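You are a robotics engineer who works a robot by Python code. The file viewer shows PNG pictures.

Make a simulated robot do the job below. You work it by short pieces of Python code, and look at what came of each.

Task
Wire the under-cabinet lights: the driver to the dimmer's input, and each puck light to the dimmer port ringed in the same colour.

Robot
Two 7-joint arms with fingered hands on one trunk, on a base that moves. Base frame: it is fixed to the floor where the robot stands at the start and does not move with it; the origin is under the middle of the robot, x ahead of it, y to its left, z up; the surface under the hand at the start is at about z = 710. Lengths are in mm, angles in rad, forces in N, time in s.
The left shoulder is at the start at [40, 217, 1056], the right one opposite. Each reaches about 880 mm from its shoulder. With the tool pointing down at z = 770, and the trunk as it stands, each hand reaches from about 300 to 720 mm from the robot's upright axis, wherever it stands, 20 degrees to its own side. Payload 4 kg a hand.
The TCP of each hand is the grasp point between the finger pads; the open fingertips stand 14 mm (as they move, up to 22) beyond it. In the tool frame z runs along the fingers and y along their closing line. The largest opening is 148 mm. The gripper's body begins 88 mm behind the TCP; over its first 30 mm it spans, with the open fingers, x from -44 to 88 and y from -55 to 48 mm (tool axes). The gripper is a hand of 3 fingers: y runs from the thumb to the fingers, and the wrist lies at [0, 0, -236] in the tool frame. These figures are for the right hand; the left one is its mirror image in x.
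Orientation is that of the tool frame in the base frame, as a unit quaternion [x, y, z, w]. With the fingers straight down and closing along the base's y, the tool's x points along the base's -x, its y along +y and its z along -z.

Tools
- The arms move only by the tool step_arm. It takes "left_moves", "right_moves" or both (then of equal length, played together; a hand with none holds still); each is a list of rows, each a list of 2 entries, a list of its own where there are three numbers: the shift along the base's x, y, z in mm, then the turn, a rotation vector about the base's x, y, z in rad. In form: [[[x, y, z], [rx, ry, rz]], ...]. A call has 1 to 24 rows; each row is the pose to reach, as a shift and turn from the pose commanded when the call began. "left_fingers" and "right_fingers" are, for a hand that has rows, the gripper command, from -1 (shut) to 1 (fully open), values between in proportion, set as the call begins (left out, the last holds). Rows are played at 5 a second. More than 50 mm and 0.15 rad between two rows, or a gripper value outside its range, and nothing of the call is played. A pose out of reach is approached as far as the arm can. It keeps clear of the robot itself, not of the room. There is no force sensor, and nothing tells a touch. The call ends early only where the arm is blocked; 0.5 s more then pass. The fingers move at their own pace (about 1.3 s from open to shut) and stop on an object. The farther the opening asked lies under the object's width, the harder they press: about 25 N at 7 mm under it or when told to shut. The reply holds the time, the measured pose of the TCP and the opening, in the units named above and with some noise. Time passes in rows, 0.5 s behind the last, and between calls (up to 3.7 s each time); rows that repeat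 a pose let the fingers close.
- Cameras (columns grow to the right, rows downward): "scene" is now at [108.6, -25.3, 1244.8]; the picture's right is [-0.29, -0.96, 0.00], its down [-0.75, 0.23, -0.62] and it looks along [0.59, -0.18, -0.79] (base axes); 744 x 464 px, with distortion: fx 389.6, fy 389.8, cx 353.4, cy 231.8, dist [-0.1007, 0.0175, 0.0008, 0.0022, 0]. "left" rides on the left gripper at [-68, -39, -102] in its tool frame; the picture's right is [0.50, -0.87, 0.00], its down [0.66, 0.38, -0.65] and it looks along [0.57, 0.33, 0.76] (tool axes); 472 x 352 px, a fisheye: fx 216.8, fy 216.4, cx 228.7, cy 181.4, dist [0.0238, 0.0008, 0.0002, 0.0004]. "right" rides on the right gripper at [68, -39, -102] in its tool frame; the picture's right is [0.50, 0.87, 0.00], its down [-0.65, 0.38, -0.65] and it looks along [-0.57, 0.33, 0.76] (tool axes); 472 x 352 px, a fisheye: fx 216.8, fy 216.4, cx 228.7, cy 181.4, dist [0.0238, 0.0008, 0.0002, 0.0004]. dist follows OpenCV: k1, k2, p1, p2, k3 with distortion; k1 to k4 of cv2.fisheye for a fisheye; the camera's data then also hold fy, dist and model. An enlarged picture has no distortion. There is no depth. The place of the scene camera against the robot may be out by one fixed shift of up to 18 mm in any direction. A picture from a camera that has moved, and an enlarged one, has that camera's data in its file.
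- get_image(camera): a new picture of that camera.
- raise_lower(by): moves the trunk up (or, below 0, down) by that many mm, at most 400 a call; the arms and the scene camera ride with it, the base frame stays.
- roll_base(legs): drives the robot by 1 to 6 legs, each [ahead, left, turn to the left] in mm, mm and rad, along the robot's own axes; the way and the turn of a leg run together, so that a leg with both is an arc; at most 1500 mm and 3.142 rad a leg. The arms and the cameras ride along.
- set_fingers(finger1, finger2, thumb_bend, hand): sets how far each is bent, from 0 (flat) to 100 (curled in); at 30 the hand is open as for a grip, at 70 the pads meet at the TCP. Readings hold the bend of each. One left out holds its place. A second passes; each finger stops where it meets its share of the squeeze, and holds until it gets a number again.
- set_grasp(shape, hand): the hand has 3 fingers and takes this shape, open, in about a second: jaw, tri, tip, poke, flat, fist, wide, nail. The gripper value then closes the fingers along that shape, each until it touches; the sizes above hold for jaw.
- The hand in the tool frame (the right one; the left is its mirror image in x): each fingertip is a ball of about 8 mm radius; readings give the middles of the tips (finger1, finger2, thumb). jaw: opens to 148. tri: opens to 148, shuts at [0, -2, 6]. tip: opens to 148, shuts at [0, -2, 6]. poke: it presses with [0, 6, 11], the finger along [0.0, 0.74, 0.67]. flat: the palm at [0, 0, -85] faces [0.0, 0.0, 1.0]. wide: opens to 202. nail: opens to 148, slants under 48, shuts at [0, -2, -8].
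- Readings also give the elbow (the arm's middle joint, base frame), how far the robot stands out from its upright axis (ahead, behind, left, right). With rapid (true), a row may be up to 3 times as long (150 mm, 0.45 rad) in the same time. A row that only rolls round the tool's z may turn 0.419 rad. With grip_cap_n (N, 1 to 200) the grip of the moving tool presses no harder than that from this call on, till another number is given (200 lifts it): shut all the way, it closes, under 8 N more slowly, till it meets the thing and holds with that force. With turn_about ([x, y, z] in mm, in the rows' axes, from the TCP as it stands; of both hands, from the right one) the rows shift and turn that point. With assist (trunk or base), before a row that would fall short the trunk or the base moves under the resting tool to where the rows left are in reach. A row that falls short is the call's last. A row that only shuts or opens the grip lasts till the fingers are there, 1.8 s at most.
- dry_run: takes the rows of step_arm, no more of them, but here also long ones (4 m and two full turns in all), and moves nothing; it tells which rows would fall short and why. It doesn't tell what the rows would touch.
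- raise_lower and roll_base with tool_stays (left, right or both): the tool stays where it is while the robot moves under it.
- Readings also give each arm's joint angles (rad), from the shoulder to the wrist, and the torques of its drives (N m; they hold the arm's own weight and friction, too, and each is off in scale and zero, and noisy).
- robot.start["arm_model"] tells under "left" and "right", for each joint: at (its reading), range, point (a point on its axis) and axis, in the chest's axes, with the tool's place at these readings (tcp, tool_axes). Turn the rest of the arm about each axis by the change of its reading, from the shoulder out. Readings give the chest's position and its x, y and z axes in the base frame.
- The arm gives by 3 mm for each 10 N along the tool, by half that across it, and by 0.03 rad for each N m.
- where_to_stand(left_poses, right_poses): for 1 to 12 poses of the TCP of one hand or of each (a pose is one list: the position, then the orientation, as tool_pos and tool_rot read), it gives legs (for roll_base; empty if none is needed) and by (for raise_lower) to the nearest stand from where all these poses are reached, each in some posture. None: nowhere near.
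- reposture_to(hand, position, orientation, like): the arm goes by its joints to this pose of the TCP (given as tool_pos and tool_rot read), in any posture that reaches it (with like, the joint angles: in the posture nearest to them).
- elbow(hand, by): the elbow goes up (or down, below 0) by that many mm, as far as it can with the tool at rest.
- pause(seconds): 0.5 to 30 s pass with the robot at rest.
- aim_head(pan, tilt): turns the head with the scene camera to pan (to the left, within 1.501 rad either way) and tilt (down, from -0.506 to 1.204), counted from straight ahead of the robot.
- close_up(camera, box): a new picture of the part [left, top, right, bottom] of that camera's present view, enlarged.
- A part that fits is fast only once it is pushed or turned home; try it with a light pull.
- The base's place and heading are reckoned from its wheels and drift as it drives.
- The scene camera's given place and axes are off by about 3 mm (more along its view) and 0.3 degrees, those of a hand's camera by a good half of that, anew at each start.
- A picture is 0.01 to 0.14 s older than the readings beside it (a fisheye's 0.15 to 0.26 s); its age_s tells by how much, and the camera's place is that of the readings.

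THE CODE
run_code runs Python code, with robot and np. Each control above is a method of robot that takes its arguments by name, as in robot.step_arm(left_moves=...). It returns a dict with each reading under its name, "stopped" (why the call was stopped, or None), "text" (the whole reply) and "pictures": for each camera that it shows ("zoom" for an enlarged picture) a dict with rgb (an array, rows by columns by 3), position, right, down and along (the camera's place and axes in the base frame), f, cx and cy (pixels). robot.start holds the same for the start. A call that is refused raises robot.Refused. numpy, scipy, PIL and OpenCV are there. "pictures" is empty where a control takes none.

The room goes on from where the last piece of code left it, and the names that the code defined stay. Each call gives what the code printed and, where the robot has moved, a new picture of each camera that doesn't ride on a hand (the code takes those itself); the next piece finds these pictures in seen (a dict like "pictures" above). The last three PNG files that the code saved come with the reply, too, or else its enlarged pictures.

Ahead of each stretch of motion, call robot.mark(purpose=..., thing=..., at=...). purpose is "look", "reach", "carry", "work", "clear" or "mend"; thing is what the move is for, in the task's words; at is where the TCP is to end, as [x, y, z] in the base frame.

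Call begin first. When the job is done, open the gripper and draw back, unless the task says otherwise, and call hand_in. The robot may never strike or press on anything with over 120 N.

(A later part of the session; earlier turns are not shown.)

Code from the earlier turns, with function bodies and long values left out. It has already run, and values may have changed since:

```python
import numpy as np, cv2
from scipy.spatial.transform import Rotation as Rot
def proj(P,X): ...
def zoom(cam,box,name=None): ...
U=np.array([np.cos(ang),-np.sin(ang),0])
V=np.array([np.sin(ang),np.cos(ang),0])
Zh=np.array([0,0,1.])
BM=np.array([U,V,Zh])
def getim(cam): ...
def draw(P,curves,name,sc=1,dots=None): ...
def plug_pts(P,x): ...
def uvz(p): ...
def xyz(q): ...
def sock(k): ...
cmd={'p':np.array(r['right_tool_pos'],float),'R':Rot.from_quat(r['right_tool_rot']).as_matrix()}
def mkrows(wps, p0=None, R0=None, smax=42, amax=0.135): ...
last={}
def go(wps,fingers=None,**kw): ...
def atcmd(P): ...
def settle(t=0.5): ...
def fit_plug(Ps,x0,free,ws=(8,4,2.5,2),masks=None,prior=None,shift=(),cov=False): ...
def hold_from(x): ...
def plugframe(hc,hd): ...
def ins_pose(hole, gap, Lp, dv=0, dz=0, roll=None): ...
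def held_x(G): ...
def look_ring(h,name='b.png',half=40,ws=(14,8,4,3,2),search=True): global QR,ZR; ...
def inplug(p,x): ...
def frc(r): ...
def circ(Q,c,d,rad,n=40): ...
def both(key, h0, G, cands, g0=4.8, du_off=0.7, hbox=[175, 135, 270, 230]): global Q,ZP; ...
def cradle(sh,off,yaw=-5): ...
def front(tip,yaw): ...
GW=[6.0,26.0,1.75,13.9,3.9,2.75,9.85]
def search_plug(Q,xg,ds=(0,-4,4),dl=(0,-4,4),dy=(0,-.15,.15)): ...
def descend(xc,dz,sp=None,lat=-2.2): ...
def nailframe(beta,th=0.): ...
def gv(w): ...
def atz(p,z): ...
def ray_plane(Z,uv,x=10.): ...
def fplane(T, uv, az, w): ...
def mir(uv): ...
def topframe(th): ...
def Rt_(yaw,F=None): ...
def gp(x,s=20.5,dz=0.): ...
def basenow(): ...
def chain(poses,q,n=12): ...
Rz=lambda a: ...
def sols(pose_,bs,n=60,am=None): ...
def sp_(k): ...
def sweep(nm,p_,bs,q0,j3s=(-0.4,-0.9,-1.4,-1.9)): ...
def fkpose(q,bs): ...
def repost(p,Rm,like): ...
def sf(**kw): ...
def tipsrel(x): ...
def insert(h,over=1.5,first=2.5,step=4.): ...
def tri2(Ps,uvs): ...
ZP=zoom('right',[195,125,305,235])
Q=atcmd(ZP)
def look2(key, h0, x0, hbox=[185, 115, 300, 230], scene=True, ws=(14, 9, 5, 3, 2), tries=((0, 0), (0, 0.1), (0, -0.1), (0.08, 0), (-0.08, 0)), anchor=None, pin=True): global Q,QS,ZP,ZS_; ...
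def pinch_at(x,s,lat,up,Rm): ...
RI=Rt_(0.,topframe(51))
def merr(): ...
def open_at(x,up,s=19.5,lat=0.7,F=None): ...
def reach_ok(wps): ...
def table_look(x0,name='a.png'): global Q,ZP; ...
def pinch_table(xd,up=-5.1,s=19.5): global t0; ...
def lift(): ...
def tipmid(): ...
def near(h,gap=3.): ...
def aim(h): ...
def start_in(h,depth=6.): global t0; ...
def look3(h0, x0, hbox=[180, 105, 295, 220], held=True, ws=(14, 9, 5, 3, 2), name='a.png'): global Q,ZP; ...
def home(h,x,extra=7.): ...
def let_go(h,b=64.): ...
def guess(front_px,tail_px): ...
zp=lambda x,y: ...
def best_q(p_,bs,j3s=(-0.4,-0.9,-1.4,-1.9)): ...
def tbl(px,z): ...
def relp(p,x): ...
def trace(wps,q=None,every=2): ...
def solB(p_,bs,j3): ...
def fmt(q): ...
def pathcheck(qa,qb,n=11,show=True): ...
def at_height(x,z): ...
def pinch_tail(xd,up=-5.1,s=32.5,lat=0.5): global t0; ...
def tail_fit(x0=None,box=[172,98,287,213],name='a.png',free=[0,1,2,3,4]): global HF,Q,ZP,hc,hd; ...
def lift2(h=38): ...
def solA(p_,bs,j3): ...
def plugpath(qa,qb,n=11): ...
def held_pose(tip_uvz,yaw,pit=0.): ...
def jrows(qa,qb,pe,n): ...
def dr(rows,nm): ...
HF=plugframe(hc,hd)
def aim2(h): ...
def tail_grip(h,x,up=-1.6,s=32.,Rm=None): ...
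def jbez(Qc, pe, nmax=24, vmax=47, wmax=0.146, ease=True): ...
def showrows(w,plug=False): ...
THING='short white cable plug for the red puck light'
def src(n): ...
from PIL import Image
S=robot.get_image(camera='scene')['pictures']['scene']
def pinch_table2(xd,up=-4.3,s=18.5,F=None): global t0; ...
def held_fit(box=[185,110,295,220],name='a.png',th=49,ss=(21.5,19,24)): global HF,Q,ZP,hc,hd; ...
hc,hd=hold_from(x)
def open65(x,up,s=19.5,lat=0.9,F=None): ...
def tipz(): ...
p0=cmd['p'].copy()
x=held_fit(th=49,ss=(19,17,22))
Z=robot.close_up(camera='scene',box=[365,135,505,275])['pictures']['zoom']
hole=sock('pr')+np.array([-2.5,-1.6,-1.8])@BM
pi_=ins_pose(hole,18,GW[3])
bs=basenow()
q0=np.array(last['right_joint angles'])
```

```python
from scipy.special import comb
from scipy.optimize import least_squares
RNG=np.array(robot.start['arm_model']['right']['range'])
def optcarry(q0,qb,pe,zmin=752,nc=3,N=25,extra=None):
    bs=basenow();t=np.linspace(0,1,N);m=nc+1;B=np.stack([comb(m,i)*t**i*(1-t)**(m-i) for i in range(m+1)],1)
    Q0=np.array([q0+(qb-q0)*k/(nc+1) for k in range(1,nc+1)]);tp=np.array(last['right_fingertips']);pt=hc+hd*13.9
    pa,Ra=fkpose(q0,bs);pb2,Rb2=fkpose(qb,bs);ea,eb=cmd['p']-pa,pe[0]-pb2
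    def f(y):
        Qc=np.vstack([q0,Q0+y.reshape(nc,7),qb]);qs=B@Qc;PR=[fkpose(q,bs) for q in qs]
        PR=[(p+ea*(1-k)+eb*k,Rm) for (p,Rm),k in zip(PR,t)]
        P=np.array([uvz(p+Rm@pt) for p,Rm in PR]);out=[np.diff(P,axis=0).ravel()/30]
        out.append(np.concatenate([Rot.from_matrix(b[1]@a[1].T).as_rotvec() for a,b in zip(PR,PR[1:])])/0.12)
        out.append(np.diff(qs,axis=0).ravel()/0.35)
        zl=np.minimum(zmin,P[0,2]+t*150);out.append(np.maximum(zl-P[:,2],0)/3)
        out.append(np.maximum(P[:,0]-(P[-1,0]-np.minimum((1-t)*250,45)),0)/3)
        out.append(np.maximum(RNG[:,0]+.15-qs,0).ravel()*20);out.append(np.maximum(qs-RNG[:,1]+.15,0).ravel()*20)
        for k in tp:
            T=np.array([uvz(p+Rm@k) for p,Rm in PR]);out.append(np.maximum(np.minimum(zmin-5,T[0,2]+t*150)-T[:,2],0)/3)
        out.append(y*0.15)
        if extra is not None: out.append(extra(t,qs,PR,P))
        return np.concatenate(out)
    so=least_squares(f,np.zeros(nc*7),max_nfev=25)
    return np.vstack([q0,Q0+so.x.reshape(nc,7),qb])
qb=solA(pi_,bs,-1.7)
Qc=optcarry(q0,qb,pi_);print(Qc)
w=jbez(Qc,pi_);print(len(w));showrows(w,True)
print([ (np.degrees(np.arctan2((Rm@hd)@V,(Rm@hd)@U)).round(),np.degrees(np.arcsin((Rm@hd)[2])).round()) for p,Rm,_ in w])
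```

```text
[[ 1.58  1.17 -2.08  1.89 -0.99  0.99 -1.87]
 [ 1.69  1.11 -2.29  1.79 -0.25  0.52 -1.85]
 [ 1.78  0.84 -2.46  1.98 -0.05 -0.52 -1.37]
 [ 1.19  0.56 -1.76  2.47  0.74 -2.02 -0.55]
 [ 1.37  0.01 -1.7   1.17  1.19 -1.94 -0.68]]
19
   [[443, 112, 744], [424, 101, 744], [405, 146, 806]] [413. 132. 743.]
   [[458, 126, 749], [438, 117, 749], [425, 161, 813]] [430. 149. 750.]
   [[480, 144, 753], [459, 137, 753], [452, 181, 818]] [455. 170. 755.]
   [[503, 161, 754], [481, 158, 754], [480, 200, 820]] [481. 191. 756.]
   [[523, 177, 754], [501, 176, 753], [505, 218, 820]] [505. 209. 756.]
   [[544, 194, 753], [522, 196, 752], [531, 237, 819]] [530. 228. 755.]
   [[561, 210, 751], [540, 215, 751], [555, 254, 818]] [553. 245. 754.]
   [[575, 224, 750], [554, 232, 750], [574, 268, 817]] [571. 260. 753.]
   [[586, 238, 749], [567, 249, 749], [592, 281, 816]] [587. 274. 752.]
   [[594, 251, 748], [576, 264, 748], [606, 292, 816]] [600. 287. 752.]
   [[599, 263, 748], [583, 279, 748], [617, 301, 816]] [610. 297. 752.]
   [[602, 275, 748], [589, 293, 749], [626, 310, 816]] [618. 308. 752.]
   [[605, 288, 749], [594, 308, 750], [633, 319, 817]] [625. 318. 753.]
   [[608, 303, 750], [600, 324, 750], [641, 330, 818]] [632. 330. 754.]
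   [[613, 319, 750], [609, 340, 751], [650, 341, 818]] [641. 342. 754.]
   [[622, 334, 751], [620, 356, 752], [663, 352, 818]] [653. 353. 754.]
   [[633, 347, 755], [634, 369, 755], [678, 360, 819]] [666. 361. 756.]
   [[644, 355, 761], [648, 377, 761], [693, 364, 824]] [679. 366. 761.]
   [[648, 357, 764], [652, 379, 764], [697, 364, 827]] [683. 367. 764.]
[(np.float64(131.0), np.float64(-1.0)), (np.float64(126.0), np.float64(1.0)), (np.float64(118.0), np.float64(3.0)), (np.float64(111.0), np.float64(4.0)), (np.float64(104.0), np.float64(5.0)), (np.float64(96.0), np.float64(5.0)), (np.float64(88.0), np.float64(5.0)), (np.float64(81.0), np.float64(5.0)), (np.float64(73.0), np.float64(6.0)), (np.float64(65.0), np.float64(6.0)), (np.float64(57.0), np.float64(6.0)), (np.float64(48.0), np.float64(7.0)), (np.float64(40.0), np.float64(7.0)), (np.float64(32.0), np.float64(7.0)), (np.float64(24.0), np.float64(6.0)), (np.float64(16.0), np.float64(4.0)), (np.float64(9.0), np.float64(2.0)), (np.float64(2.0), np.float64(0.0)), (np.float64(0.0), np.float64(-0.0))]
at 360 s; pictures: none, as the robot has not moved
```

```python
t=robot.dry_run(right_moves=mkrows(w,amax=.149))['text'].split('\n')[0];print(t);assert 'every row' in t
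robot.mark(purpose='carry',thing=THING,at=[float(v) for v in pi_[0]])
r=go(w,amax=.149);r=settle()
x=held_fit(th=49,ss=(19,17,22));print(x[:5],hc,hd)
h=look_ring(hole)
```

```text
every row is in reach
t 364.7 stopped None | tcp uvz [649.73 372.88 773.7 ] meas-cmd [1.27 0.1  0.88] rot err mrad [-2.45  1.84  4.93]
  bend [65.0, 69.0, 38.0] w 64.4 tips [[15.4, 5.5, 7.5], [-6.9, 6.4, 7.3], [-0.2, -73.0, 5.4]]
  q [1.45, 0.01, -1.819, 1.218, 1.276, -1.895, -0.614] tq [31.34, -0.29, 5.75, -0.56, -0.57, -0.48, 0.14] elbow [441.71 134.27 998.  ] chest z 1049.9
t 365.2 stopped None | tcp uvz [649.9  372.73 773.9 ] meas-cmd [ 1.44 -0.05  1.08] rot err mrad [0.09 2.09 6.11]
  bend [65.0, 69.0, 38.0] w 64.4 tips [[15.4, 5.5, 7.5], [-6.9, 6.4, 7.3], [-0.2, -73.0, 5.4]]
  q [1.45, 0.01, -1.819, 1.22, 1.276, -1.895, -0.614] tq [30.52, -0.07, 5.38, -0.49, -0.45, -0.58, 0.22] elbow [441.71 134.27 998.  ] chest z 1049.9
  cand 110 mid [-19.89   1.54   0.92] dir [ 0.98  0.18 -0.04] tip [ -0.47 -14.36  34.05] (0.22, 57)
  cand 69 mid [-18.22   0.6    0.66] dir [0.99 0.01 0.14] tip [  4.59 -17.96  28.87] (0.4, 48)
  cand 68 mid [-18.23   0.58   0.69] dir [0.99 0.01 0.14] tip [  4.57 -17.95  28.89] (0.42, 49)
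[669.63 366.72 762.76   0.     0.01] [ 2.1  -5.78 23.42] [-0.18 -0.62  0.77]
ring [699.85 367.69 764.13] change [-1.15  0.89  0.33] (0.18, 68)
at 365 s; pictures: scene, a.png, b.png
```

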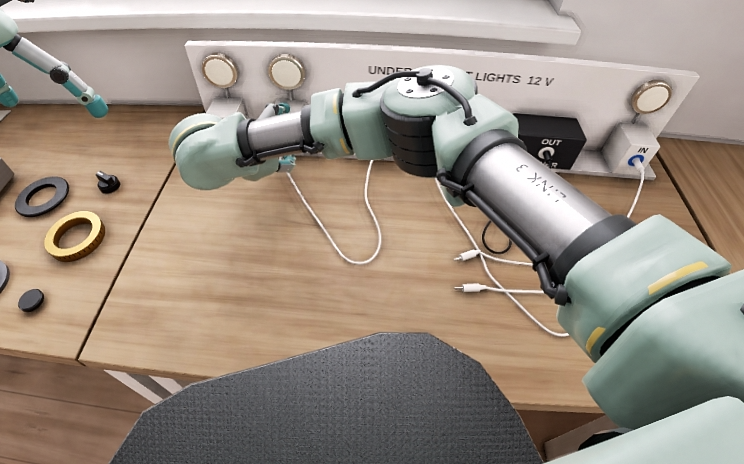

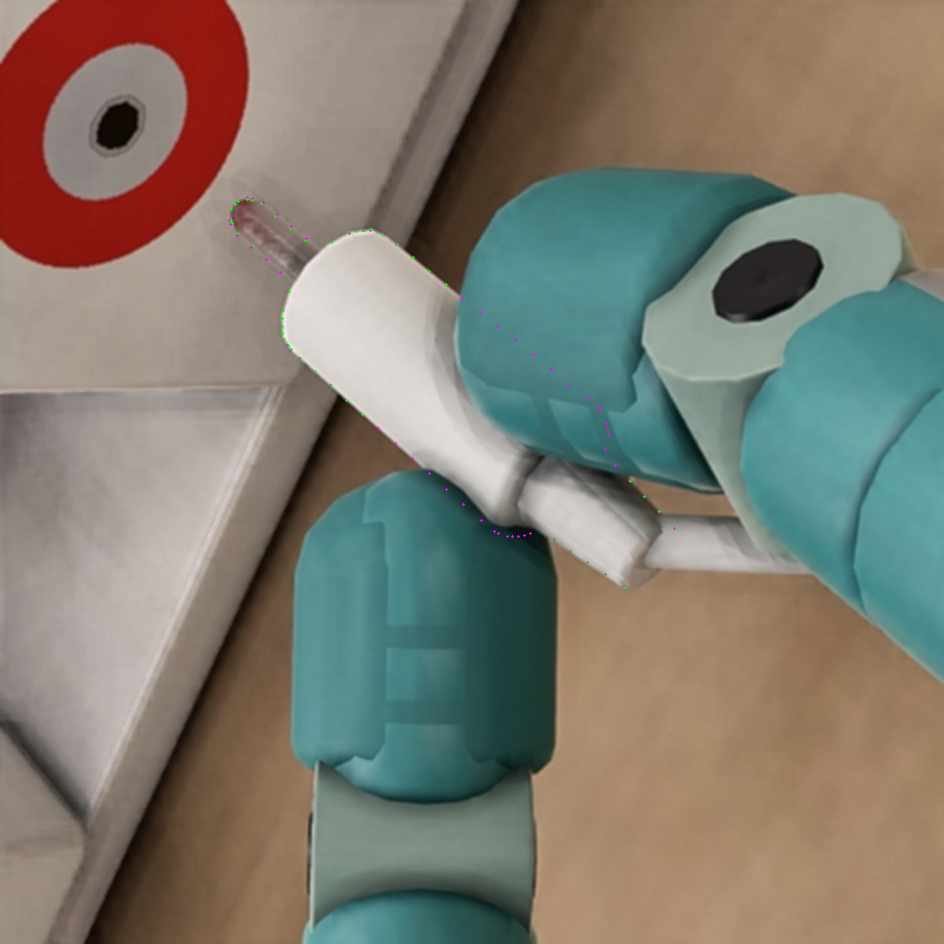

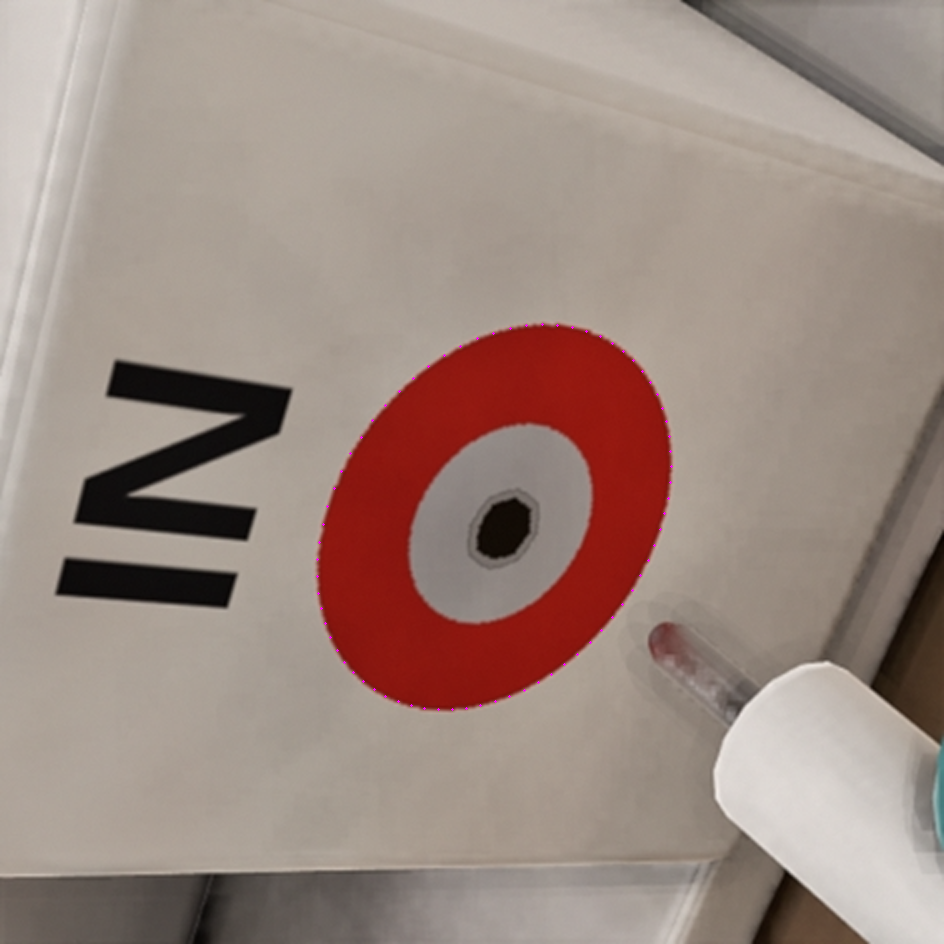

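```python
YAWP=-0.19
def held_fit(box=[185,110,295,220],name='a.png',th=49,ss=(19.5,17.5,22),keep=False):
    global ZP,Q,hc,hd,HF
    ZP=zoom('right',box);Q=atcmd(ZP);m=tipmid();res_=[]
    c2=cmd['p']+cmd['R']@np.array(last['right_fingertips'][1]);u2=proj(Q,c2);r2=Q['f']*11/np.linalg.norm(c2-Q['position'])
    mask=lambda p:np.linalg.norm(p-u2)>r2
    s0=ss[0]
    for s,up,dp,dy in ((s0,1.5,0,0),(s0,3.5,0,0),(s0,-.5,0,0),(ss[1],1.5,0,0),(ss[2],1.5,0,0),(s0,1.5,-.1,0),(s0,1.5,.1,0),(s0,0,0,.15),(s0,0,0,-.15),(None,0,0,0)):
        if s is None: x0=held_x(GW)
        else:
            F=topframe(th-np.degrees(dp))@Rot.from_rotvec([0,0,dy]).as_matrix();d=cmd['R']@F[:,0]
            f=cmd['p']+cmd['R']@(m+F@np.array([s,-1.1,-up]));x0=np.r_[uvz(f),np.arctan2(d@V,d@U),np.arcsin(d[2]),GW]
        try: x,e,n=fit_plug([Q],x0,[0,1,2,3,4],ws=(16,10,6,3,2),masks=[mask],prior=lambda y:np.r_[[0.5*(inplug(m,y)[1]-1.1)]*6,[6*(hold_from(y)[1][0]-YAWP)]*4])
        except Exception: continue
        res_.append((n/(e+0.3),x,e,n,fit_plug.edges))
    res_.sort(key=lambda a:-a[0])
    for a in res_[:3]: c_,d_=hold_from(a[1]);print('  cand',round(a[0]),'mid',inplug(m,a[1]),'dir',d_@topframe(49),'tip',c_+d_*13.9,a[2:4])
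    x=res_[0][1];draw(ZP,[plug_pts(Q,x)],name,2,dots=res_[0][4])
    if not keep: hc,hd=hold_from(x);HF=plugframe(hc,hd)
    return x
hs=[]
for i in range(3):
    x=held_fit();hs.append(np.r_[hc,hd])
hs=np.mean(hs+[np.r_[2.1,-6.23,22.4,-0.185,-0.605,0.775]],0);hc=hs[:3];hd=hs[3:]/np.linalg.norm(hs[3:]);HF=plugframe(hc,hd);print(hc,hd,hc+hd*13.9)
hc0,hd0=hc.copy(),hd.copy()
h,x=near(h)
```

```text
cand 106 mid [-19.83   1.58   0.83] dir [ 0.98  0.18 -0.04] tip [ -0.43 -14.37  33.97] (0.24, 57)
  cand 106 mid [-19.82   1.58   0.82] dir [ 0.98  0.18 -0.04] tip [ -0.43 -14.37  33.96] (0.24, 57)
  cand 106 mid [-19.82   1.58   0.82] dir [ 0.98  0.18 -0.04] tip [ -0.43 -14.37  33.96] (0.24, 57)
  cand 107 mid [-19.83   1.58   0.84] dir [ 0.98  0.18 -0.04] tip [ -0.43 -14.37  33.98] (0.24, 58)
  cand 107 mid [-19.83   1.58   0.83] dir [ 0.98  0.18 -0.04] tip [ -0.42 -14.37  33.98] (0.24, 58)
  cand 104 mid [-19.77   1.61   0.74] dir [ 0.98  0.18 -0.04] tip [ -0.38 -14.36  33.91] (0.26, 58)
  cand 110 mid [-19.89   1.55   0.91] dir [ 0.98  0.18 -0.04] tip [ -0.47 -14.36  34.05] (0.22, 57)
  cand 110 mid [-19.88   1.55   0.9 ] dir [ 0.98  0.18 -0.04] tip [ -0.46 -14.36  34.04] (0.22, 57)
  cand 106 mid [-19.81   1.59   0.82] dir [ 0.98  0.18 -0.04] tip [ -0.41 -14.37  33.95] (0.24, 57)
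[ 2.12 -5.9  23.12] [-0.18 -0.61  0.77] [ -0.45 -14.43  33.79]
t 366.1 stopped None | tcp uvz [661.6  373.11 774.8 ] meas-cmd [-0.37 -0.68  0.85] rot err mrad [ 0.5  -1.56  3.89]
  bend [65.0, 69.0, 38.0] w 64.4 tips [[15.4, 5.5, 7.5], [-6.9, 6.4, 7.3], [-0.2, -73.0, 5.4]]
  q [1.45, 0.003, -1.813, 1.159, 1.251, -1.843, -0.677] tq [30.37, -0.67, 4.66, -0.63, -0.52, -0.49, 0.11] elbow [443.44 141.   998.5 ] chest z 1049.9
t 366.6 stopped None | tcp uvz [661.69 373.15 774.5 ] meas-cmd [-0.28 -0.64  0.55] rot err mrad [-2.78  0.02  7.16]
  bend [65.0, 69.0, 38.0] w 64.4 tips [[15.4, 5.5, 7.5], [-6.9, 6.4, 7.3], [-0.2, -73.0, 5.4]]
  q [1.45, 0.003, -1.813, 1.159, 1.25, -1.841, -0.679] tq [30.62, -0.42, 5.51, -0.55, -0.43, -0.67, 0.16] elbow [443.44 141.   998.5 ] chest z 1049.9
  cand 135 mid [-19.81   1.52   0.97] dir [ 0.98  0.18 -0.03] tip [ -0.34 -14.5   33.86] (0.13, 58)
  cand 124 mid [-20.02   1.61   0.68] dir [ 0.98  0.19 -0.06] tip [ -0.73 -13.91  34.49] (0.16, 57)
  cand 77 mid [-20.1    1.62  -0.71] dir [ 0.97  0.2  -0.16] tip [ -1.02 -12.3   35.66] (0.39, 53)
ring [-0.07 -0.33 -0.5 ] 0.14 68
TIP-HOLE [-2.85  0.21  0.51] yaw,pitch [-0.24  0.73]
at 367 s; pictures: scene, a.png
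```

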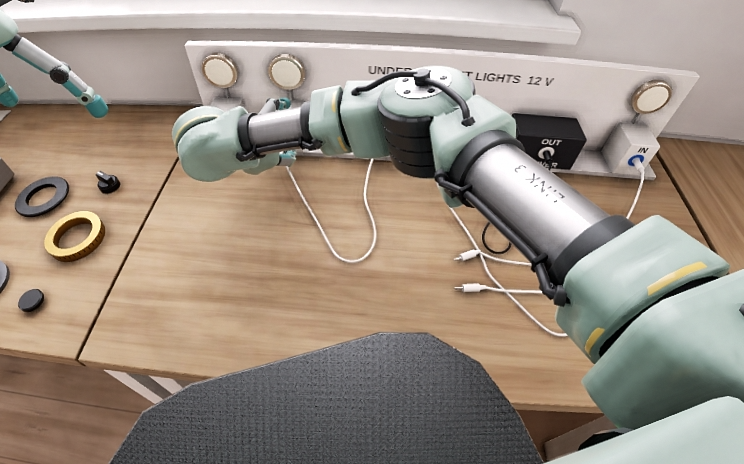

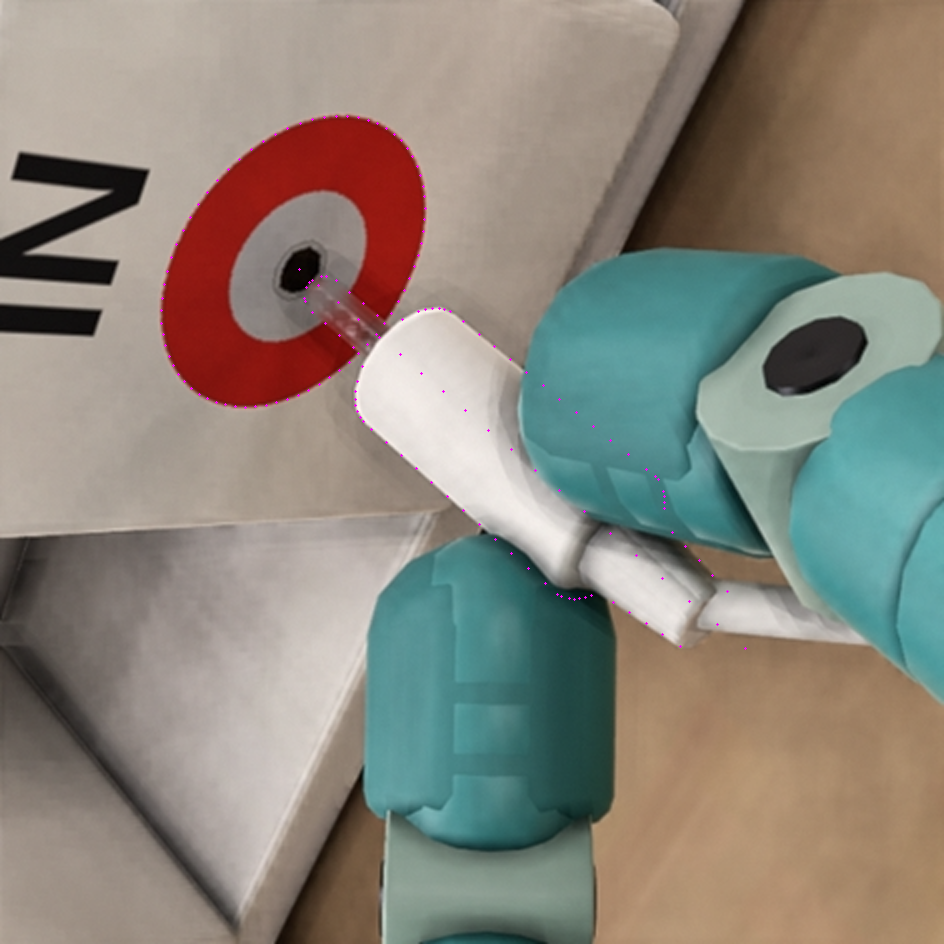

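```python
start_in(h,depth=6.)
x0=held_x(GW)
h,x=look3(h,x0)
```

```text
t 367.8 stopped None | tcp uvz [669.67 372.57 772.9 ] meas-cmd [-1.25 -0.83 -0.99] rot err mrad [-3.35  0.81 -0.55]
  bend [65.0, 69.0, 38.0] w 65.1 tips [[15.4, 5.5, 7.5], [-5.6, 6.9, 7.4], [-0.2, -73.0, 5.4]]
  q [1.449, 0.0, -1.803, 1.115, 1.244, -1.803, -0.73] tq [30.58, 0.18, 4.93, -1.54, -0.83, -0.56, 0.11] elbow [ 441.32  138.75 1000.5 ] chest z 1049.9
t 368.3 stopped None | tcp uvz [669.9  372.55 772.7 ] meas-cmd [-1.02 -0.85 -1.19] rot err mrad [-2.87  2.75  1.44]
  bend [65.0, 69.0, 38.0] w 65.1 tips [[14.9, 6.2, 8.0], [-5.6, 6.9, 7.4], [-0.2, -73.0, 5.4]]
  q [1.447, 0.0, -1.803, 1.115, 1.244, -1.801, -0.731] tq [31.65, 0.4, 5.02, -1.28, -0.83, -0.71, 0.2] elbow [ 441.32  138.75 1000.5 ] chest z 1049.9
F [ 3.27  0.71 -0.67]
ring [ 1.8  -0.33  1.25] 0.17 58
  cand 159 FRONT-HOLE [-10.25   0.07  -0.67] yaw,pitch [-0.64  3.65] mid [-19.47   1.2    0.98] (0.07, 59)
  cand 155 FRONT-HOLE [-10.24   0.07  -0.68] yaw,pitch [-0.65  3.65] mid [-19.48   1.19   0.99] (0.08, 59)
  cand 153 FRONT-HOLE [-10.31   0.04  -0.62] yaw,pitch [-0.53  3.49] mid [-19.42   1.26   0.87] (0.08, 58)
at 368 s; pictures: scene, a.png
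```

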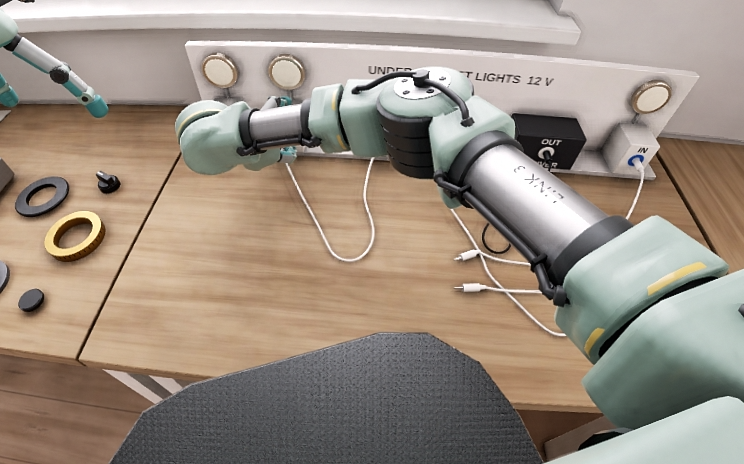

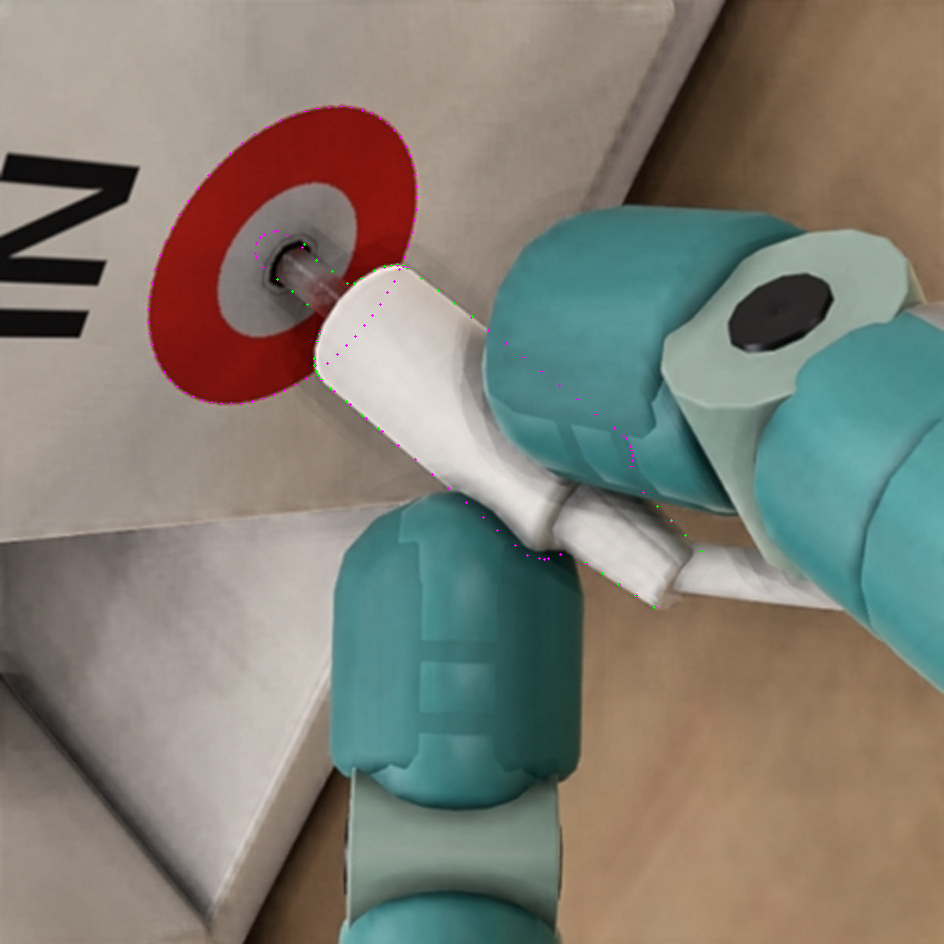

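```python
r=go([(cmd['p']+U*5.0+Zh*1.6,cmd['R'],2.6)]);r=settle();print('F',frc(r))
x0=x.copy();x0[0]+=3.5;x0[4]=0.02
h,x=look3(h+U*0.7,x0)
```

```text
t 369.3 stopped None | tcp uvz [674.65 374.67 774.7 ] meas-cmd [-1.27  1.27 -0.79] rot err mrad [-1.38  6.08 -2.22]
  bend [65.0, 69.0, 38.0] w 65.1 tips [[14.7, 4.9, 8.1], [-4.9, 8.8, 7.0], [-0.2, -73.0, 5.4]]
  q [1.449, -0.003, -1.799, 1.094, 1.239, -1.785, -0.752] tq [32.28, 0.91, 4.83, -2.22, -0.92, -0.72, 0.04] elbow [ 441.28  138.84 1000.5 ] chest z 1049.9
t 369.8 stopped None | tcp uvz [675.06 374.73 774.8 ] meas-cmd [-0.86  1.32 -0.69] rot err mrad [-1.38  6.08 -2.22]
  bend [65.0, 69.0, 38.0] w 64.6 tips [[14.7, 4.9, 8.1], [-4.7, 9.2, 5.8], [-0.2, -73.0, 5.4]]
  q [1.449, -0.003, -1.799, 1.093, 1.239, -1.784, -0.752] tq [32.02, 0.52, 4.7, -1.43, -0.8, -0.56, 0.19] elbow [ 441.28  138.84 1000.5 ] chest z 1049.9
F [ 4.24  1.23 -1.68]
ring [ 0.03 -0.46  0.19] 0.21 58
  cand 133 FRONT-HOLE [-8.87  0.18 -1.6 ] yaw,pitch [-1.72  9.09] mid [-17.01   1.05   4.91] (0.13, 57)
  cand 133 FRONT-HOLE [-8.89  0.18 -1.59] yaw,pitch [-1.68  9.02] mid [-17.     1.07   4.88] (0.13, 57)
  cand 133 FRONT-HOLE [-8.88  0.18 -1.59] yaw,pitch [-1.7   9.02] mid [-17.     1.06   4.88] (0.13, 57)
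at 370 s; pictures: scene, a.png
```

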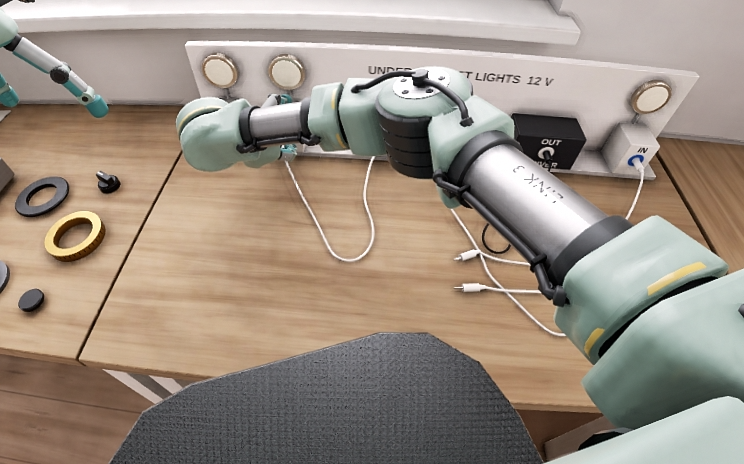

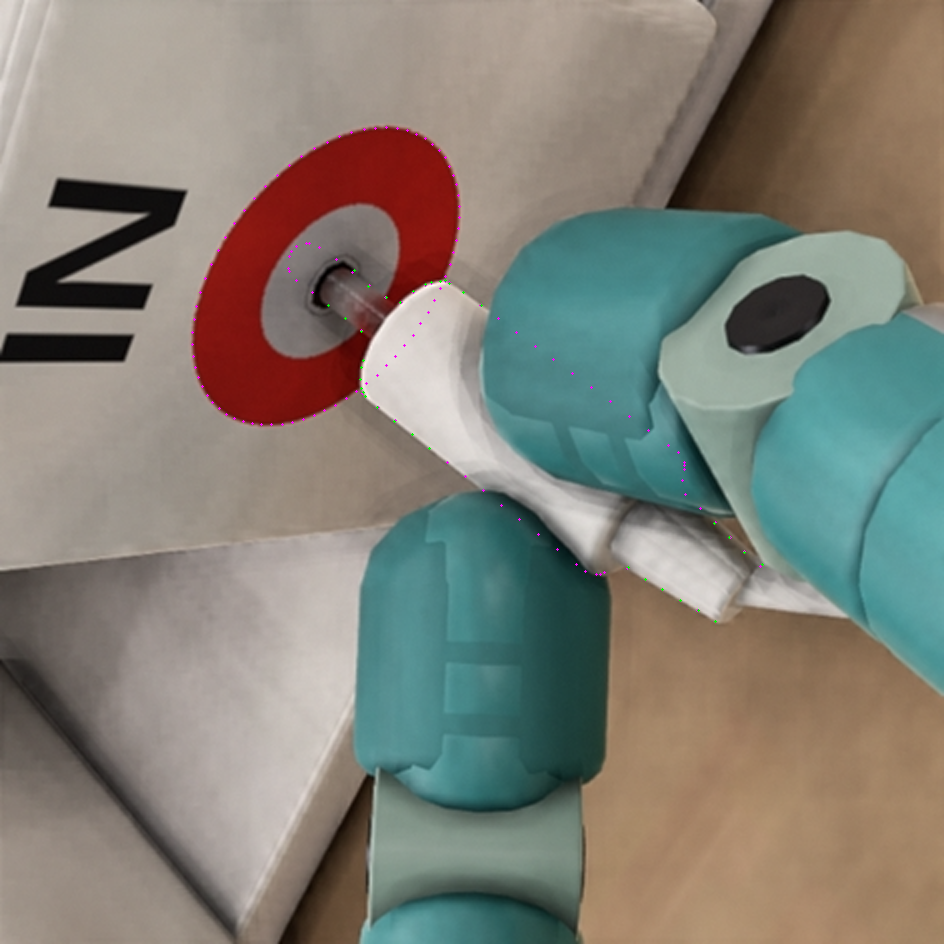

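```python
robot.mark(purpose='work',thing=THING,at=[float(v) for v in h-U*32])
e0=merr();r=sf(finger1=63,finger2=63);sh=e0-merr()
h1_,x1=look3(h+sh,np.r_[uvz(xyz(x[:3])+sh),x[3:]],hbox=[172,100,292,220],held=False,name='a.png')
P=getim('right');Image.fromarray(P['rgb']).resize((1416,1056),Image.LANCZOS).save('b.png')
Z=robot.close_up(camera='scene',box=[240,90,400,250])['pictures']['zoom'];Image.fromarray(Z['rgb']).save('c.png')
```

```text
t 371.0 stopped None | tcp uvz [676.1  372.67 774.2 ] meas-cmd [ 0.18 -0.74 -1.29] rot err mrad [-0.81  1.07  0.61]
  bend [63.0, 63.0, 38.0] w 69.6 tips [[18.3, 9.9, 6.5], [-18.4, 10.5, 5.7], [-0.2, -73.0, 5.4]]
  q [1.449, 0.0, -1.801, 1.094, 1.234, -1.782, -0.754] tq [31.33, -0.27, 4.62, -0.27, -0.42, -0.46, 0.18] elbow [ 439.93  139.81 1001.1 ] chest z 1049.5
ring [-1.55 -0.77 -0.32] 0.13 60
  cand 161 FRONT-HOLE [-9.78  0.06 -0.81] yaw,pitch [-0.58  4.34] mid [-15.81   5.7    0.39] (0.14, 71)
  cand 158 FRONT-HOLE [-9.95 -0.01 -0.67] yaw,pitch [-0.26  3.72] mid [-15.62   5.86   0.07] (0.13, 68)
  cand 155 FRONT-HOLE [-9.95 -0.01 -0.66] yaw,pitch [-0.25  3.72] mid [-15.62   5.86   0.07] (0.14, 68)
at 371 s; pictures: scene, a.png, b.png, c.png
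```

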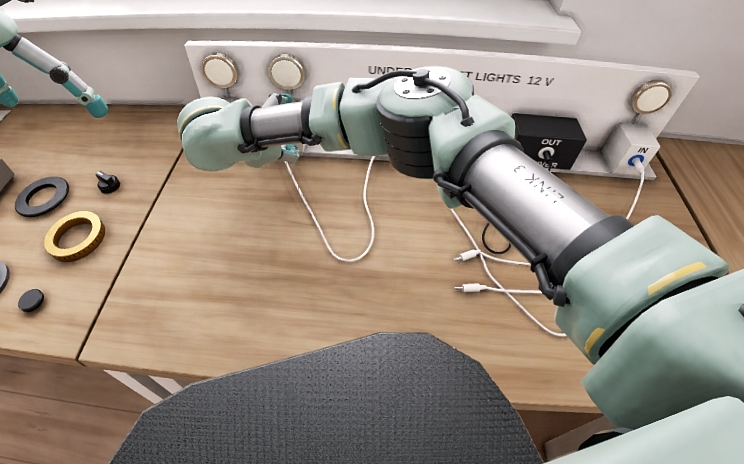

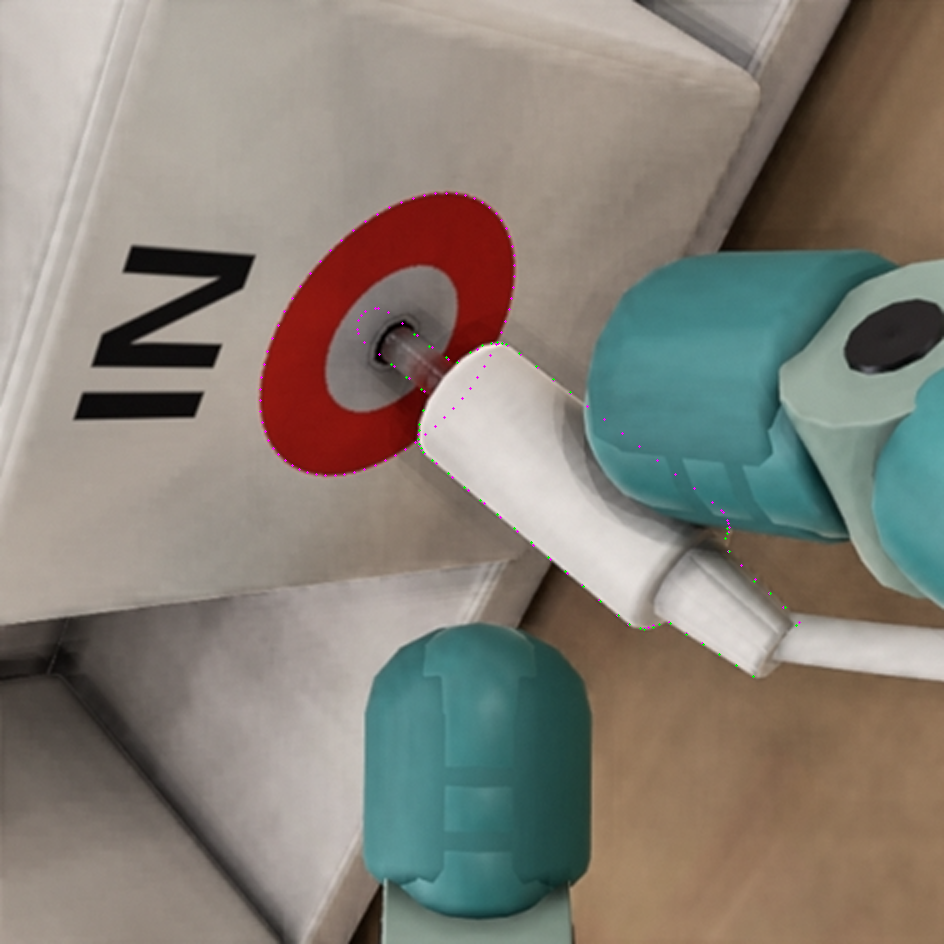

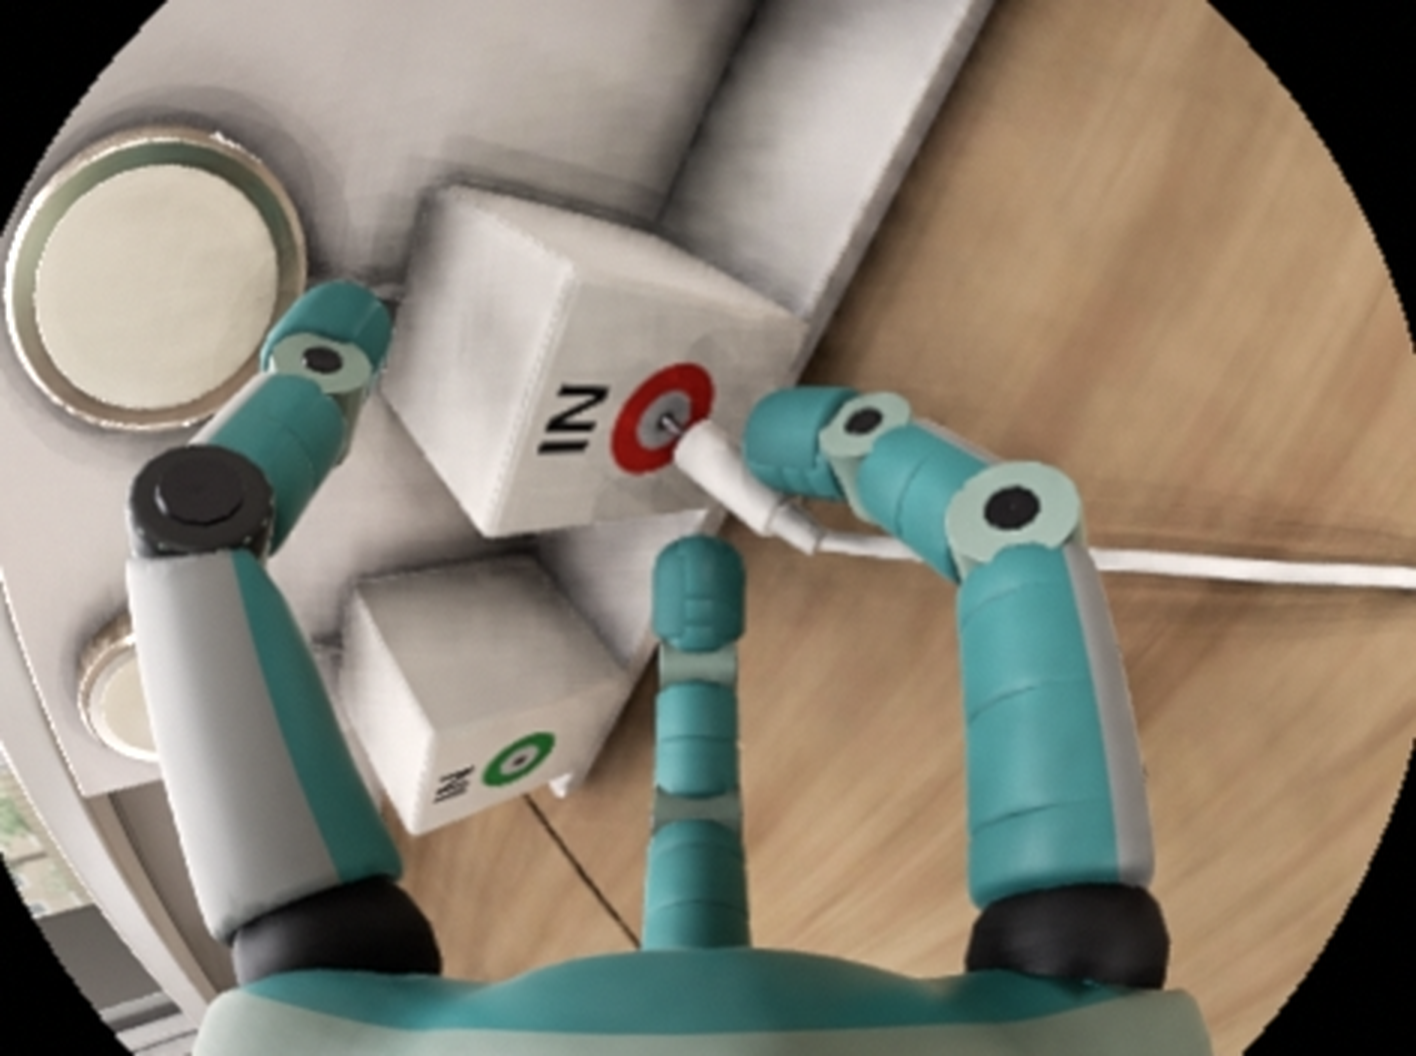

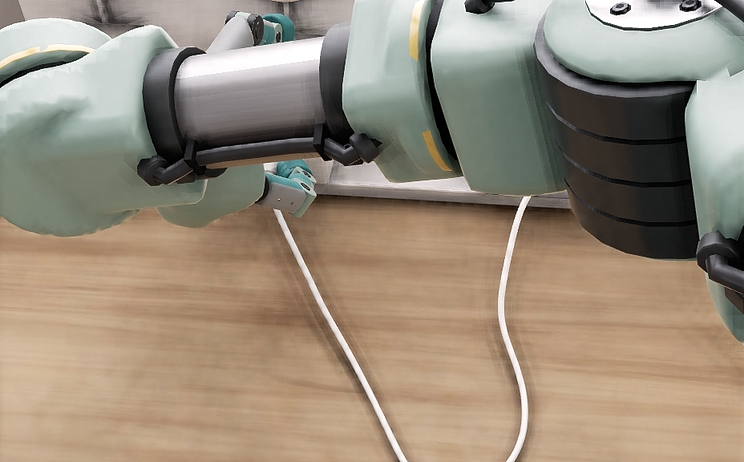

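```python
pr_=pinch_at(x1,32.,1.1,-1.6,RI)+merr()*0.5;print('move',(pr_-cmd['p'])@BM.T)
r=go([(pr_,RI,8)],amax=0.07)
r=sf(finger1=72,finger2=72)
h,x=look3(h1_,x1,hbox=[168,98,283,213])
```

```text
move [-20.87  -4.44  -8.13]
t 372.3 stopped None | tcp uvz [655.54 370.47 766.9 ] meas-cmd [ 0.49  1.5  -0.46] rot err mrad [-5.23 -0.16 -1.72]
  bend [63.0, 63.0, 38.0] w 69.4 tips [[18.3, 9.9, 6.5], [-18.4, 10.5, 5.7], [-0.2, -73.0, 5.4]]
  q [1.454, 0.112, -1.831, 1.349, 1.145, -1.735, -0.768] tq [30.87, -0.21, 5.72, -0.26, -0.34, -0.56, 0.23] elbow [ 458.38   99.91 1002.5 ] chest z 1049.5
t 373.5 stopped None | tcp uvz [654.19 370.36 766.7 ] meas-cmd [-0.86  1.39 -0.66] rot err mrad [-3.74  2.04 -2.25]
  bend [70.0, 70.0, 38.0] w 60.4 tips [[7.9, 1.8, 5.3], [-8.1, 2.9, 4.9], [-0.2, -73.0, 5.4]]
  q [1.454, 0.112, -1.831, 1.353, 1.148, -1.737, -0.766] tq [30.95, 0.41, 5.74, -1.68, -0.78, -0.72, 0.11] elbow [ 458.38   99.91 1002.5 ] chest z 1049.5
ring [ 1.73 -1.44 -0.69] 0.16 58
  cand 147 FRONT-HOLE [-9.24  0.5  -0.03] yaw,pitch [-2.21  0.58] mid [-34.75   0.81  -1.95] (0.13, 63)
  cand 147 FRONT-HOLE [-9.24  0.5  -0.03] yaw,pitch [-2.21  0.58] mid [-34.75   0.81  -1.95] (0.13, 63)
  cand 147 FRONT-HOLE [-9.24  0.5  -0.03] yaw,pitch [-2.21  0.58] mid [-34.75   0.81  -1.95] (0.13, 63)
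at 374 s; pictures: scene, a.png
```

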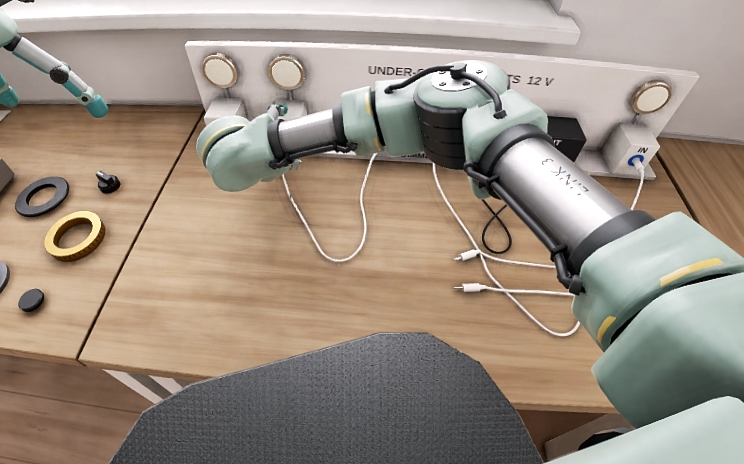

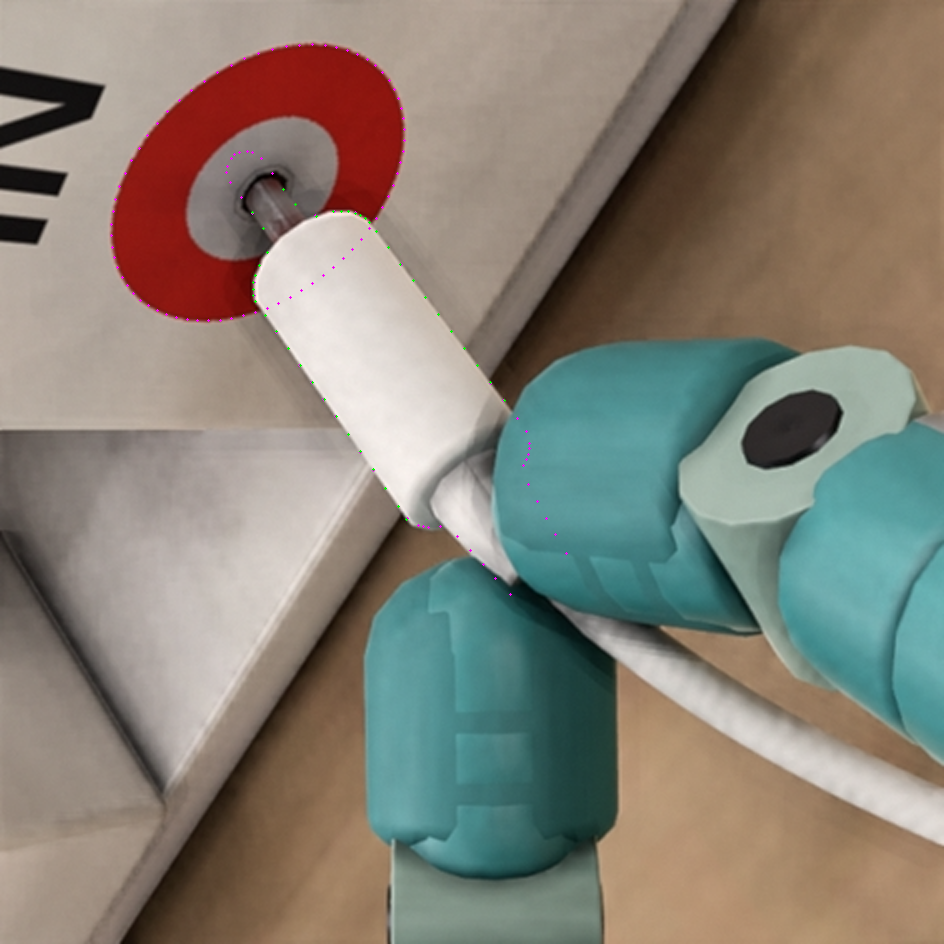

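```python
h,x=home(h,x,extra=7.5)
```

```text
push [16.74 -1.33  0.72]
t 375.6 stopped None | tcp uvz [668.13 368.08 767.1 ] meas-cmd [-3.66  0.44 -0.99] rot err mrad [-2.84  7.97  3.68]
  bend [71.0, 71.0, 38.0] w 58.5 tips [[7.4, -1.1, 4.1], [-6.9, 0.5, 4.2], [-0.2, -73.0, 5.4]]
  q [1.452, 0.115, -1.826, 1.307, 1.126, -1.677, -0.826] tq [35.38, 2.6, 5.17, -2.93, -1.74, -1.65, 0.14] elbow [ 455.87  101.06 1000.5 ] chest z 1049.5
t 376.1 stopped None | tcp uvz [668.36 368.06 767.4 ] meas-cmd [-3.44  0.42 -0.69] rot err mrad [-2.13  4.28  3.43]
  bend [71.0, 71.0, 38.0] w 59.3 tips [[7.1, 0.7, 3.9], [-6.9, 0.5, 4.2], [-0.2, -73.0, 5.4]]
  q [1.452, 0.117, -1.826, 1.307, 1.126, -1.677, -0.827] tq [35.55, 2.26, 6.05, -2.7, -1.7, -1.63, 0.21] elbow [ 455.87  101.06 1000.5 ] chest z 1049.5
F [ 4.92 -1.01  3.77]
ring [ 0.98 -0.35  1.22] 0.21 57
  cand 121 FRONT-HOLE [-3.44  0.23  0.29] yaw,pitch [-0.49 -1.98] mid [-26.88   1.01  -2.02] (0.12, 51)
  cand 121 FRONT-HOLE [-3.44  0.23  0.29] yaw,pitch [-0.5  -1.98] mid [-26.88   1.01  -2.02] (0.12, 51)
  cand 121 FRONT-HOLE [-3.44  0.23  0.29] yaw,pitch [-0.49 -1.98] mid [-26.88   1.01  -2.02] (0.12, 51)
at 376 s; pictures: scene, a.png
```

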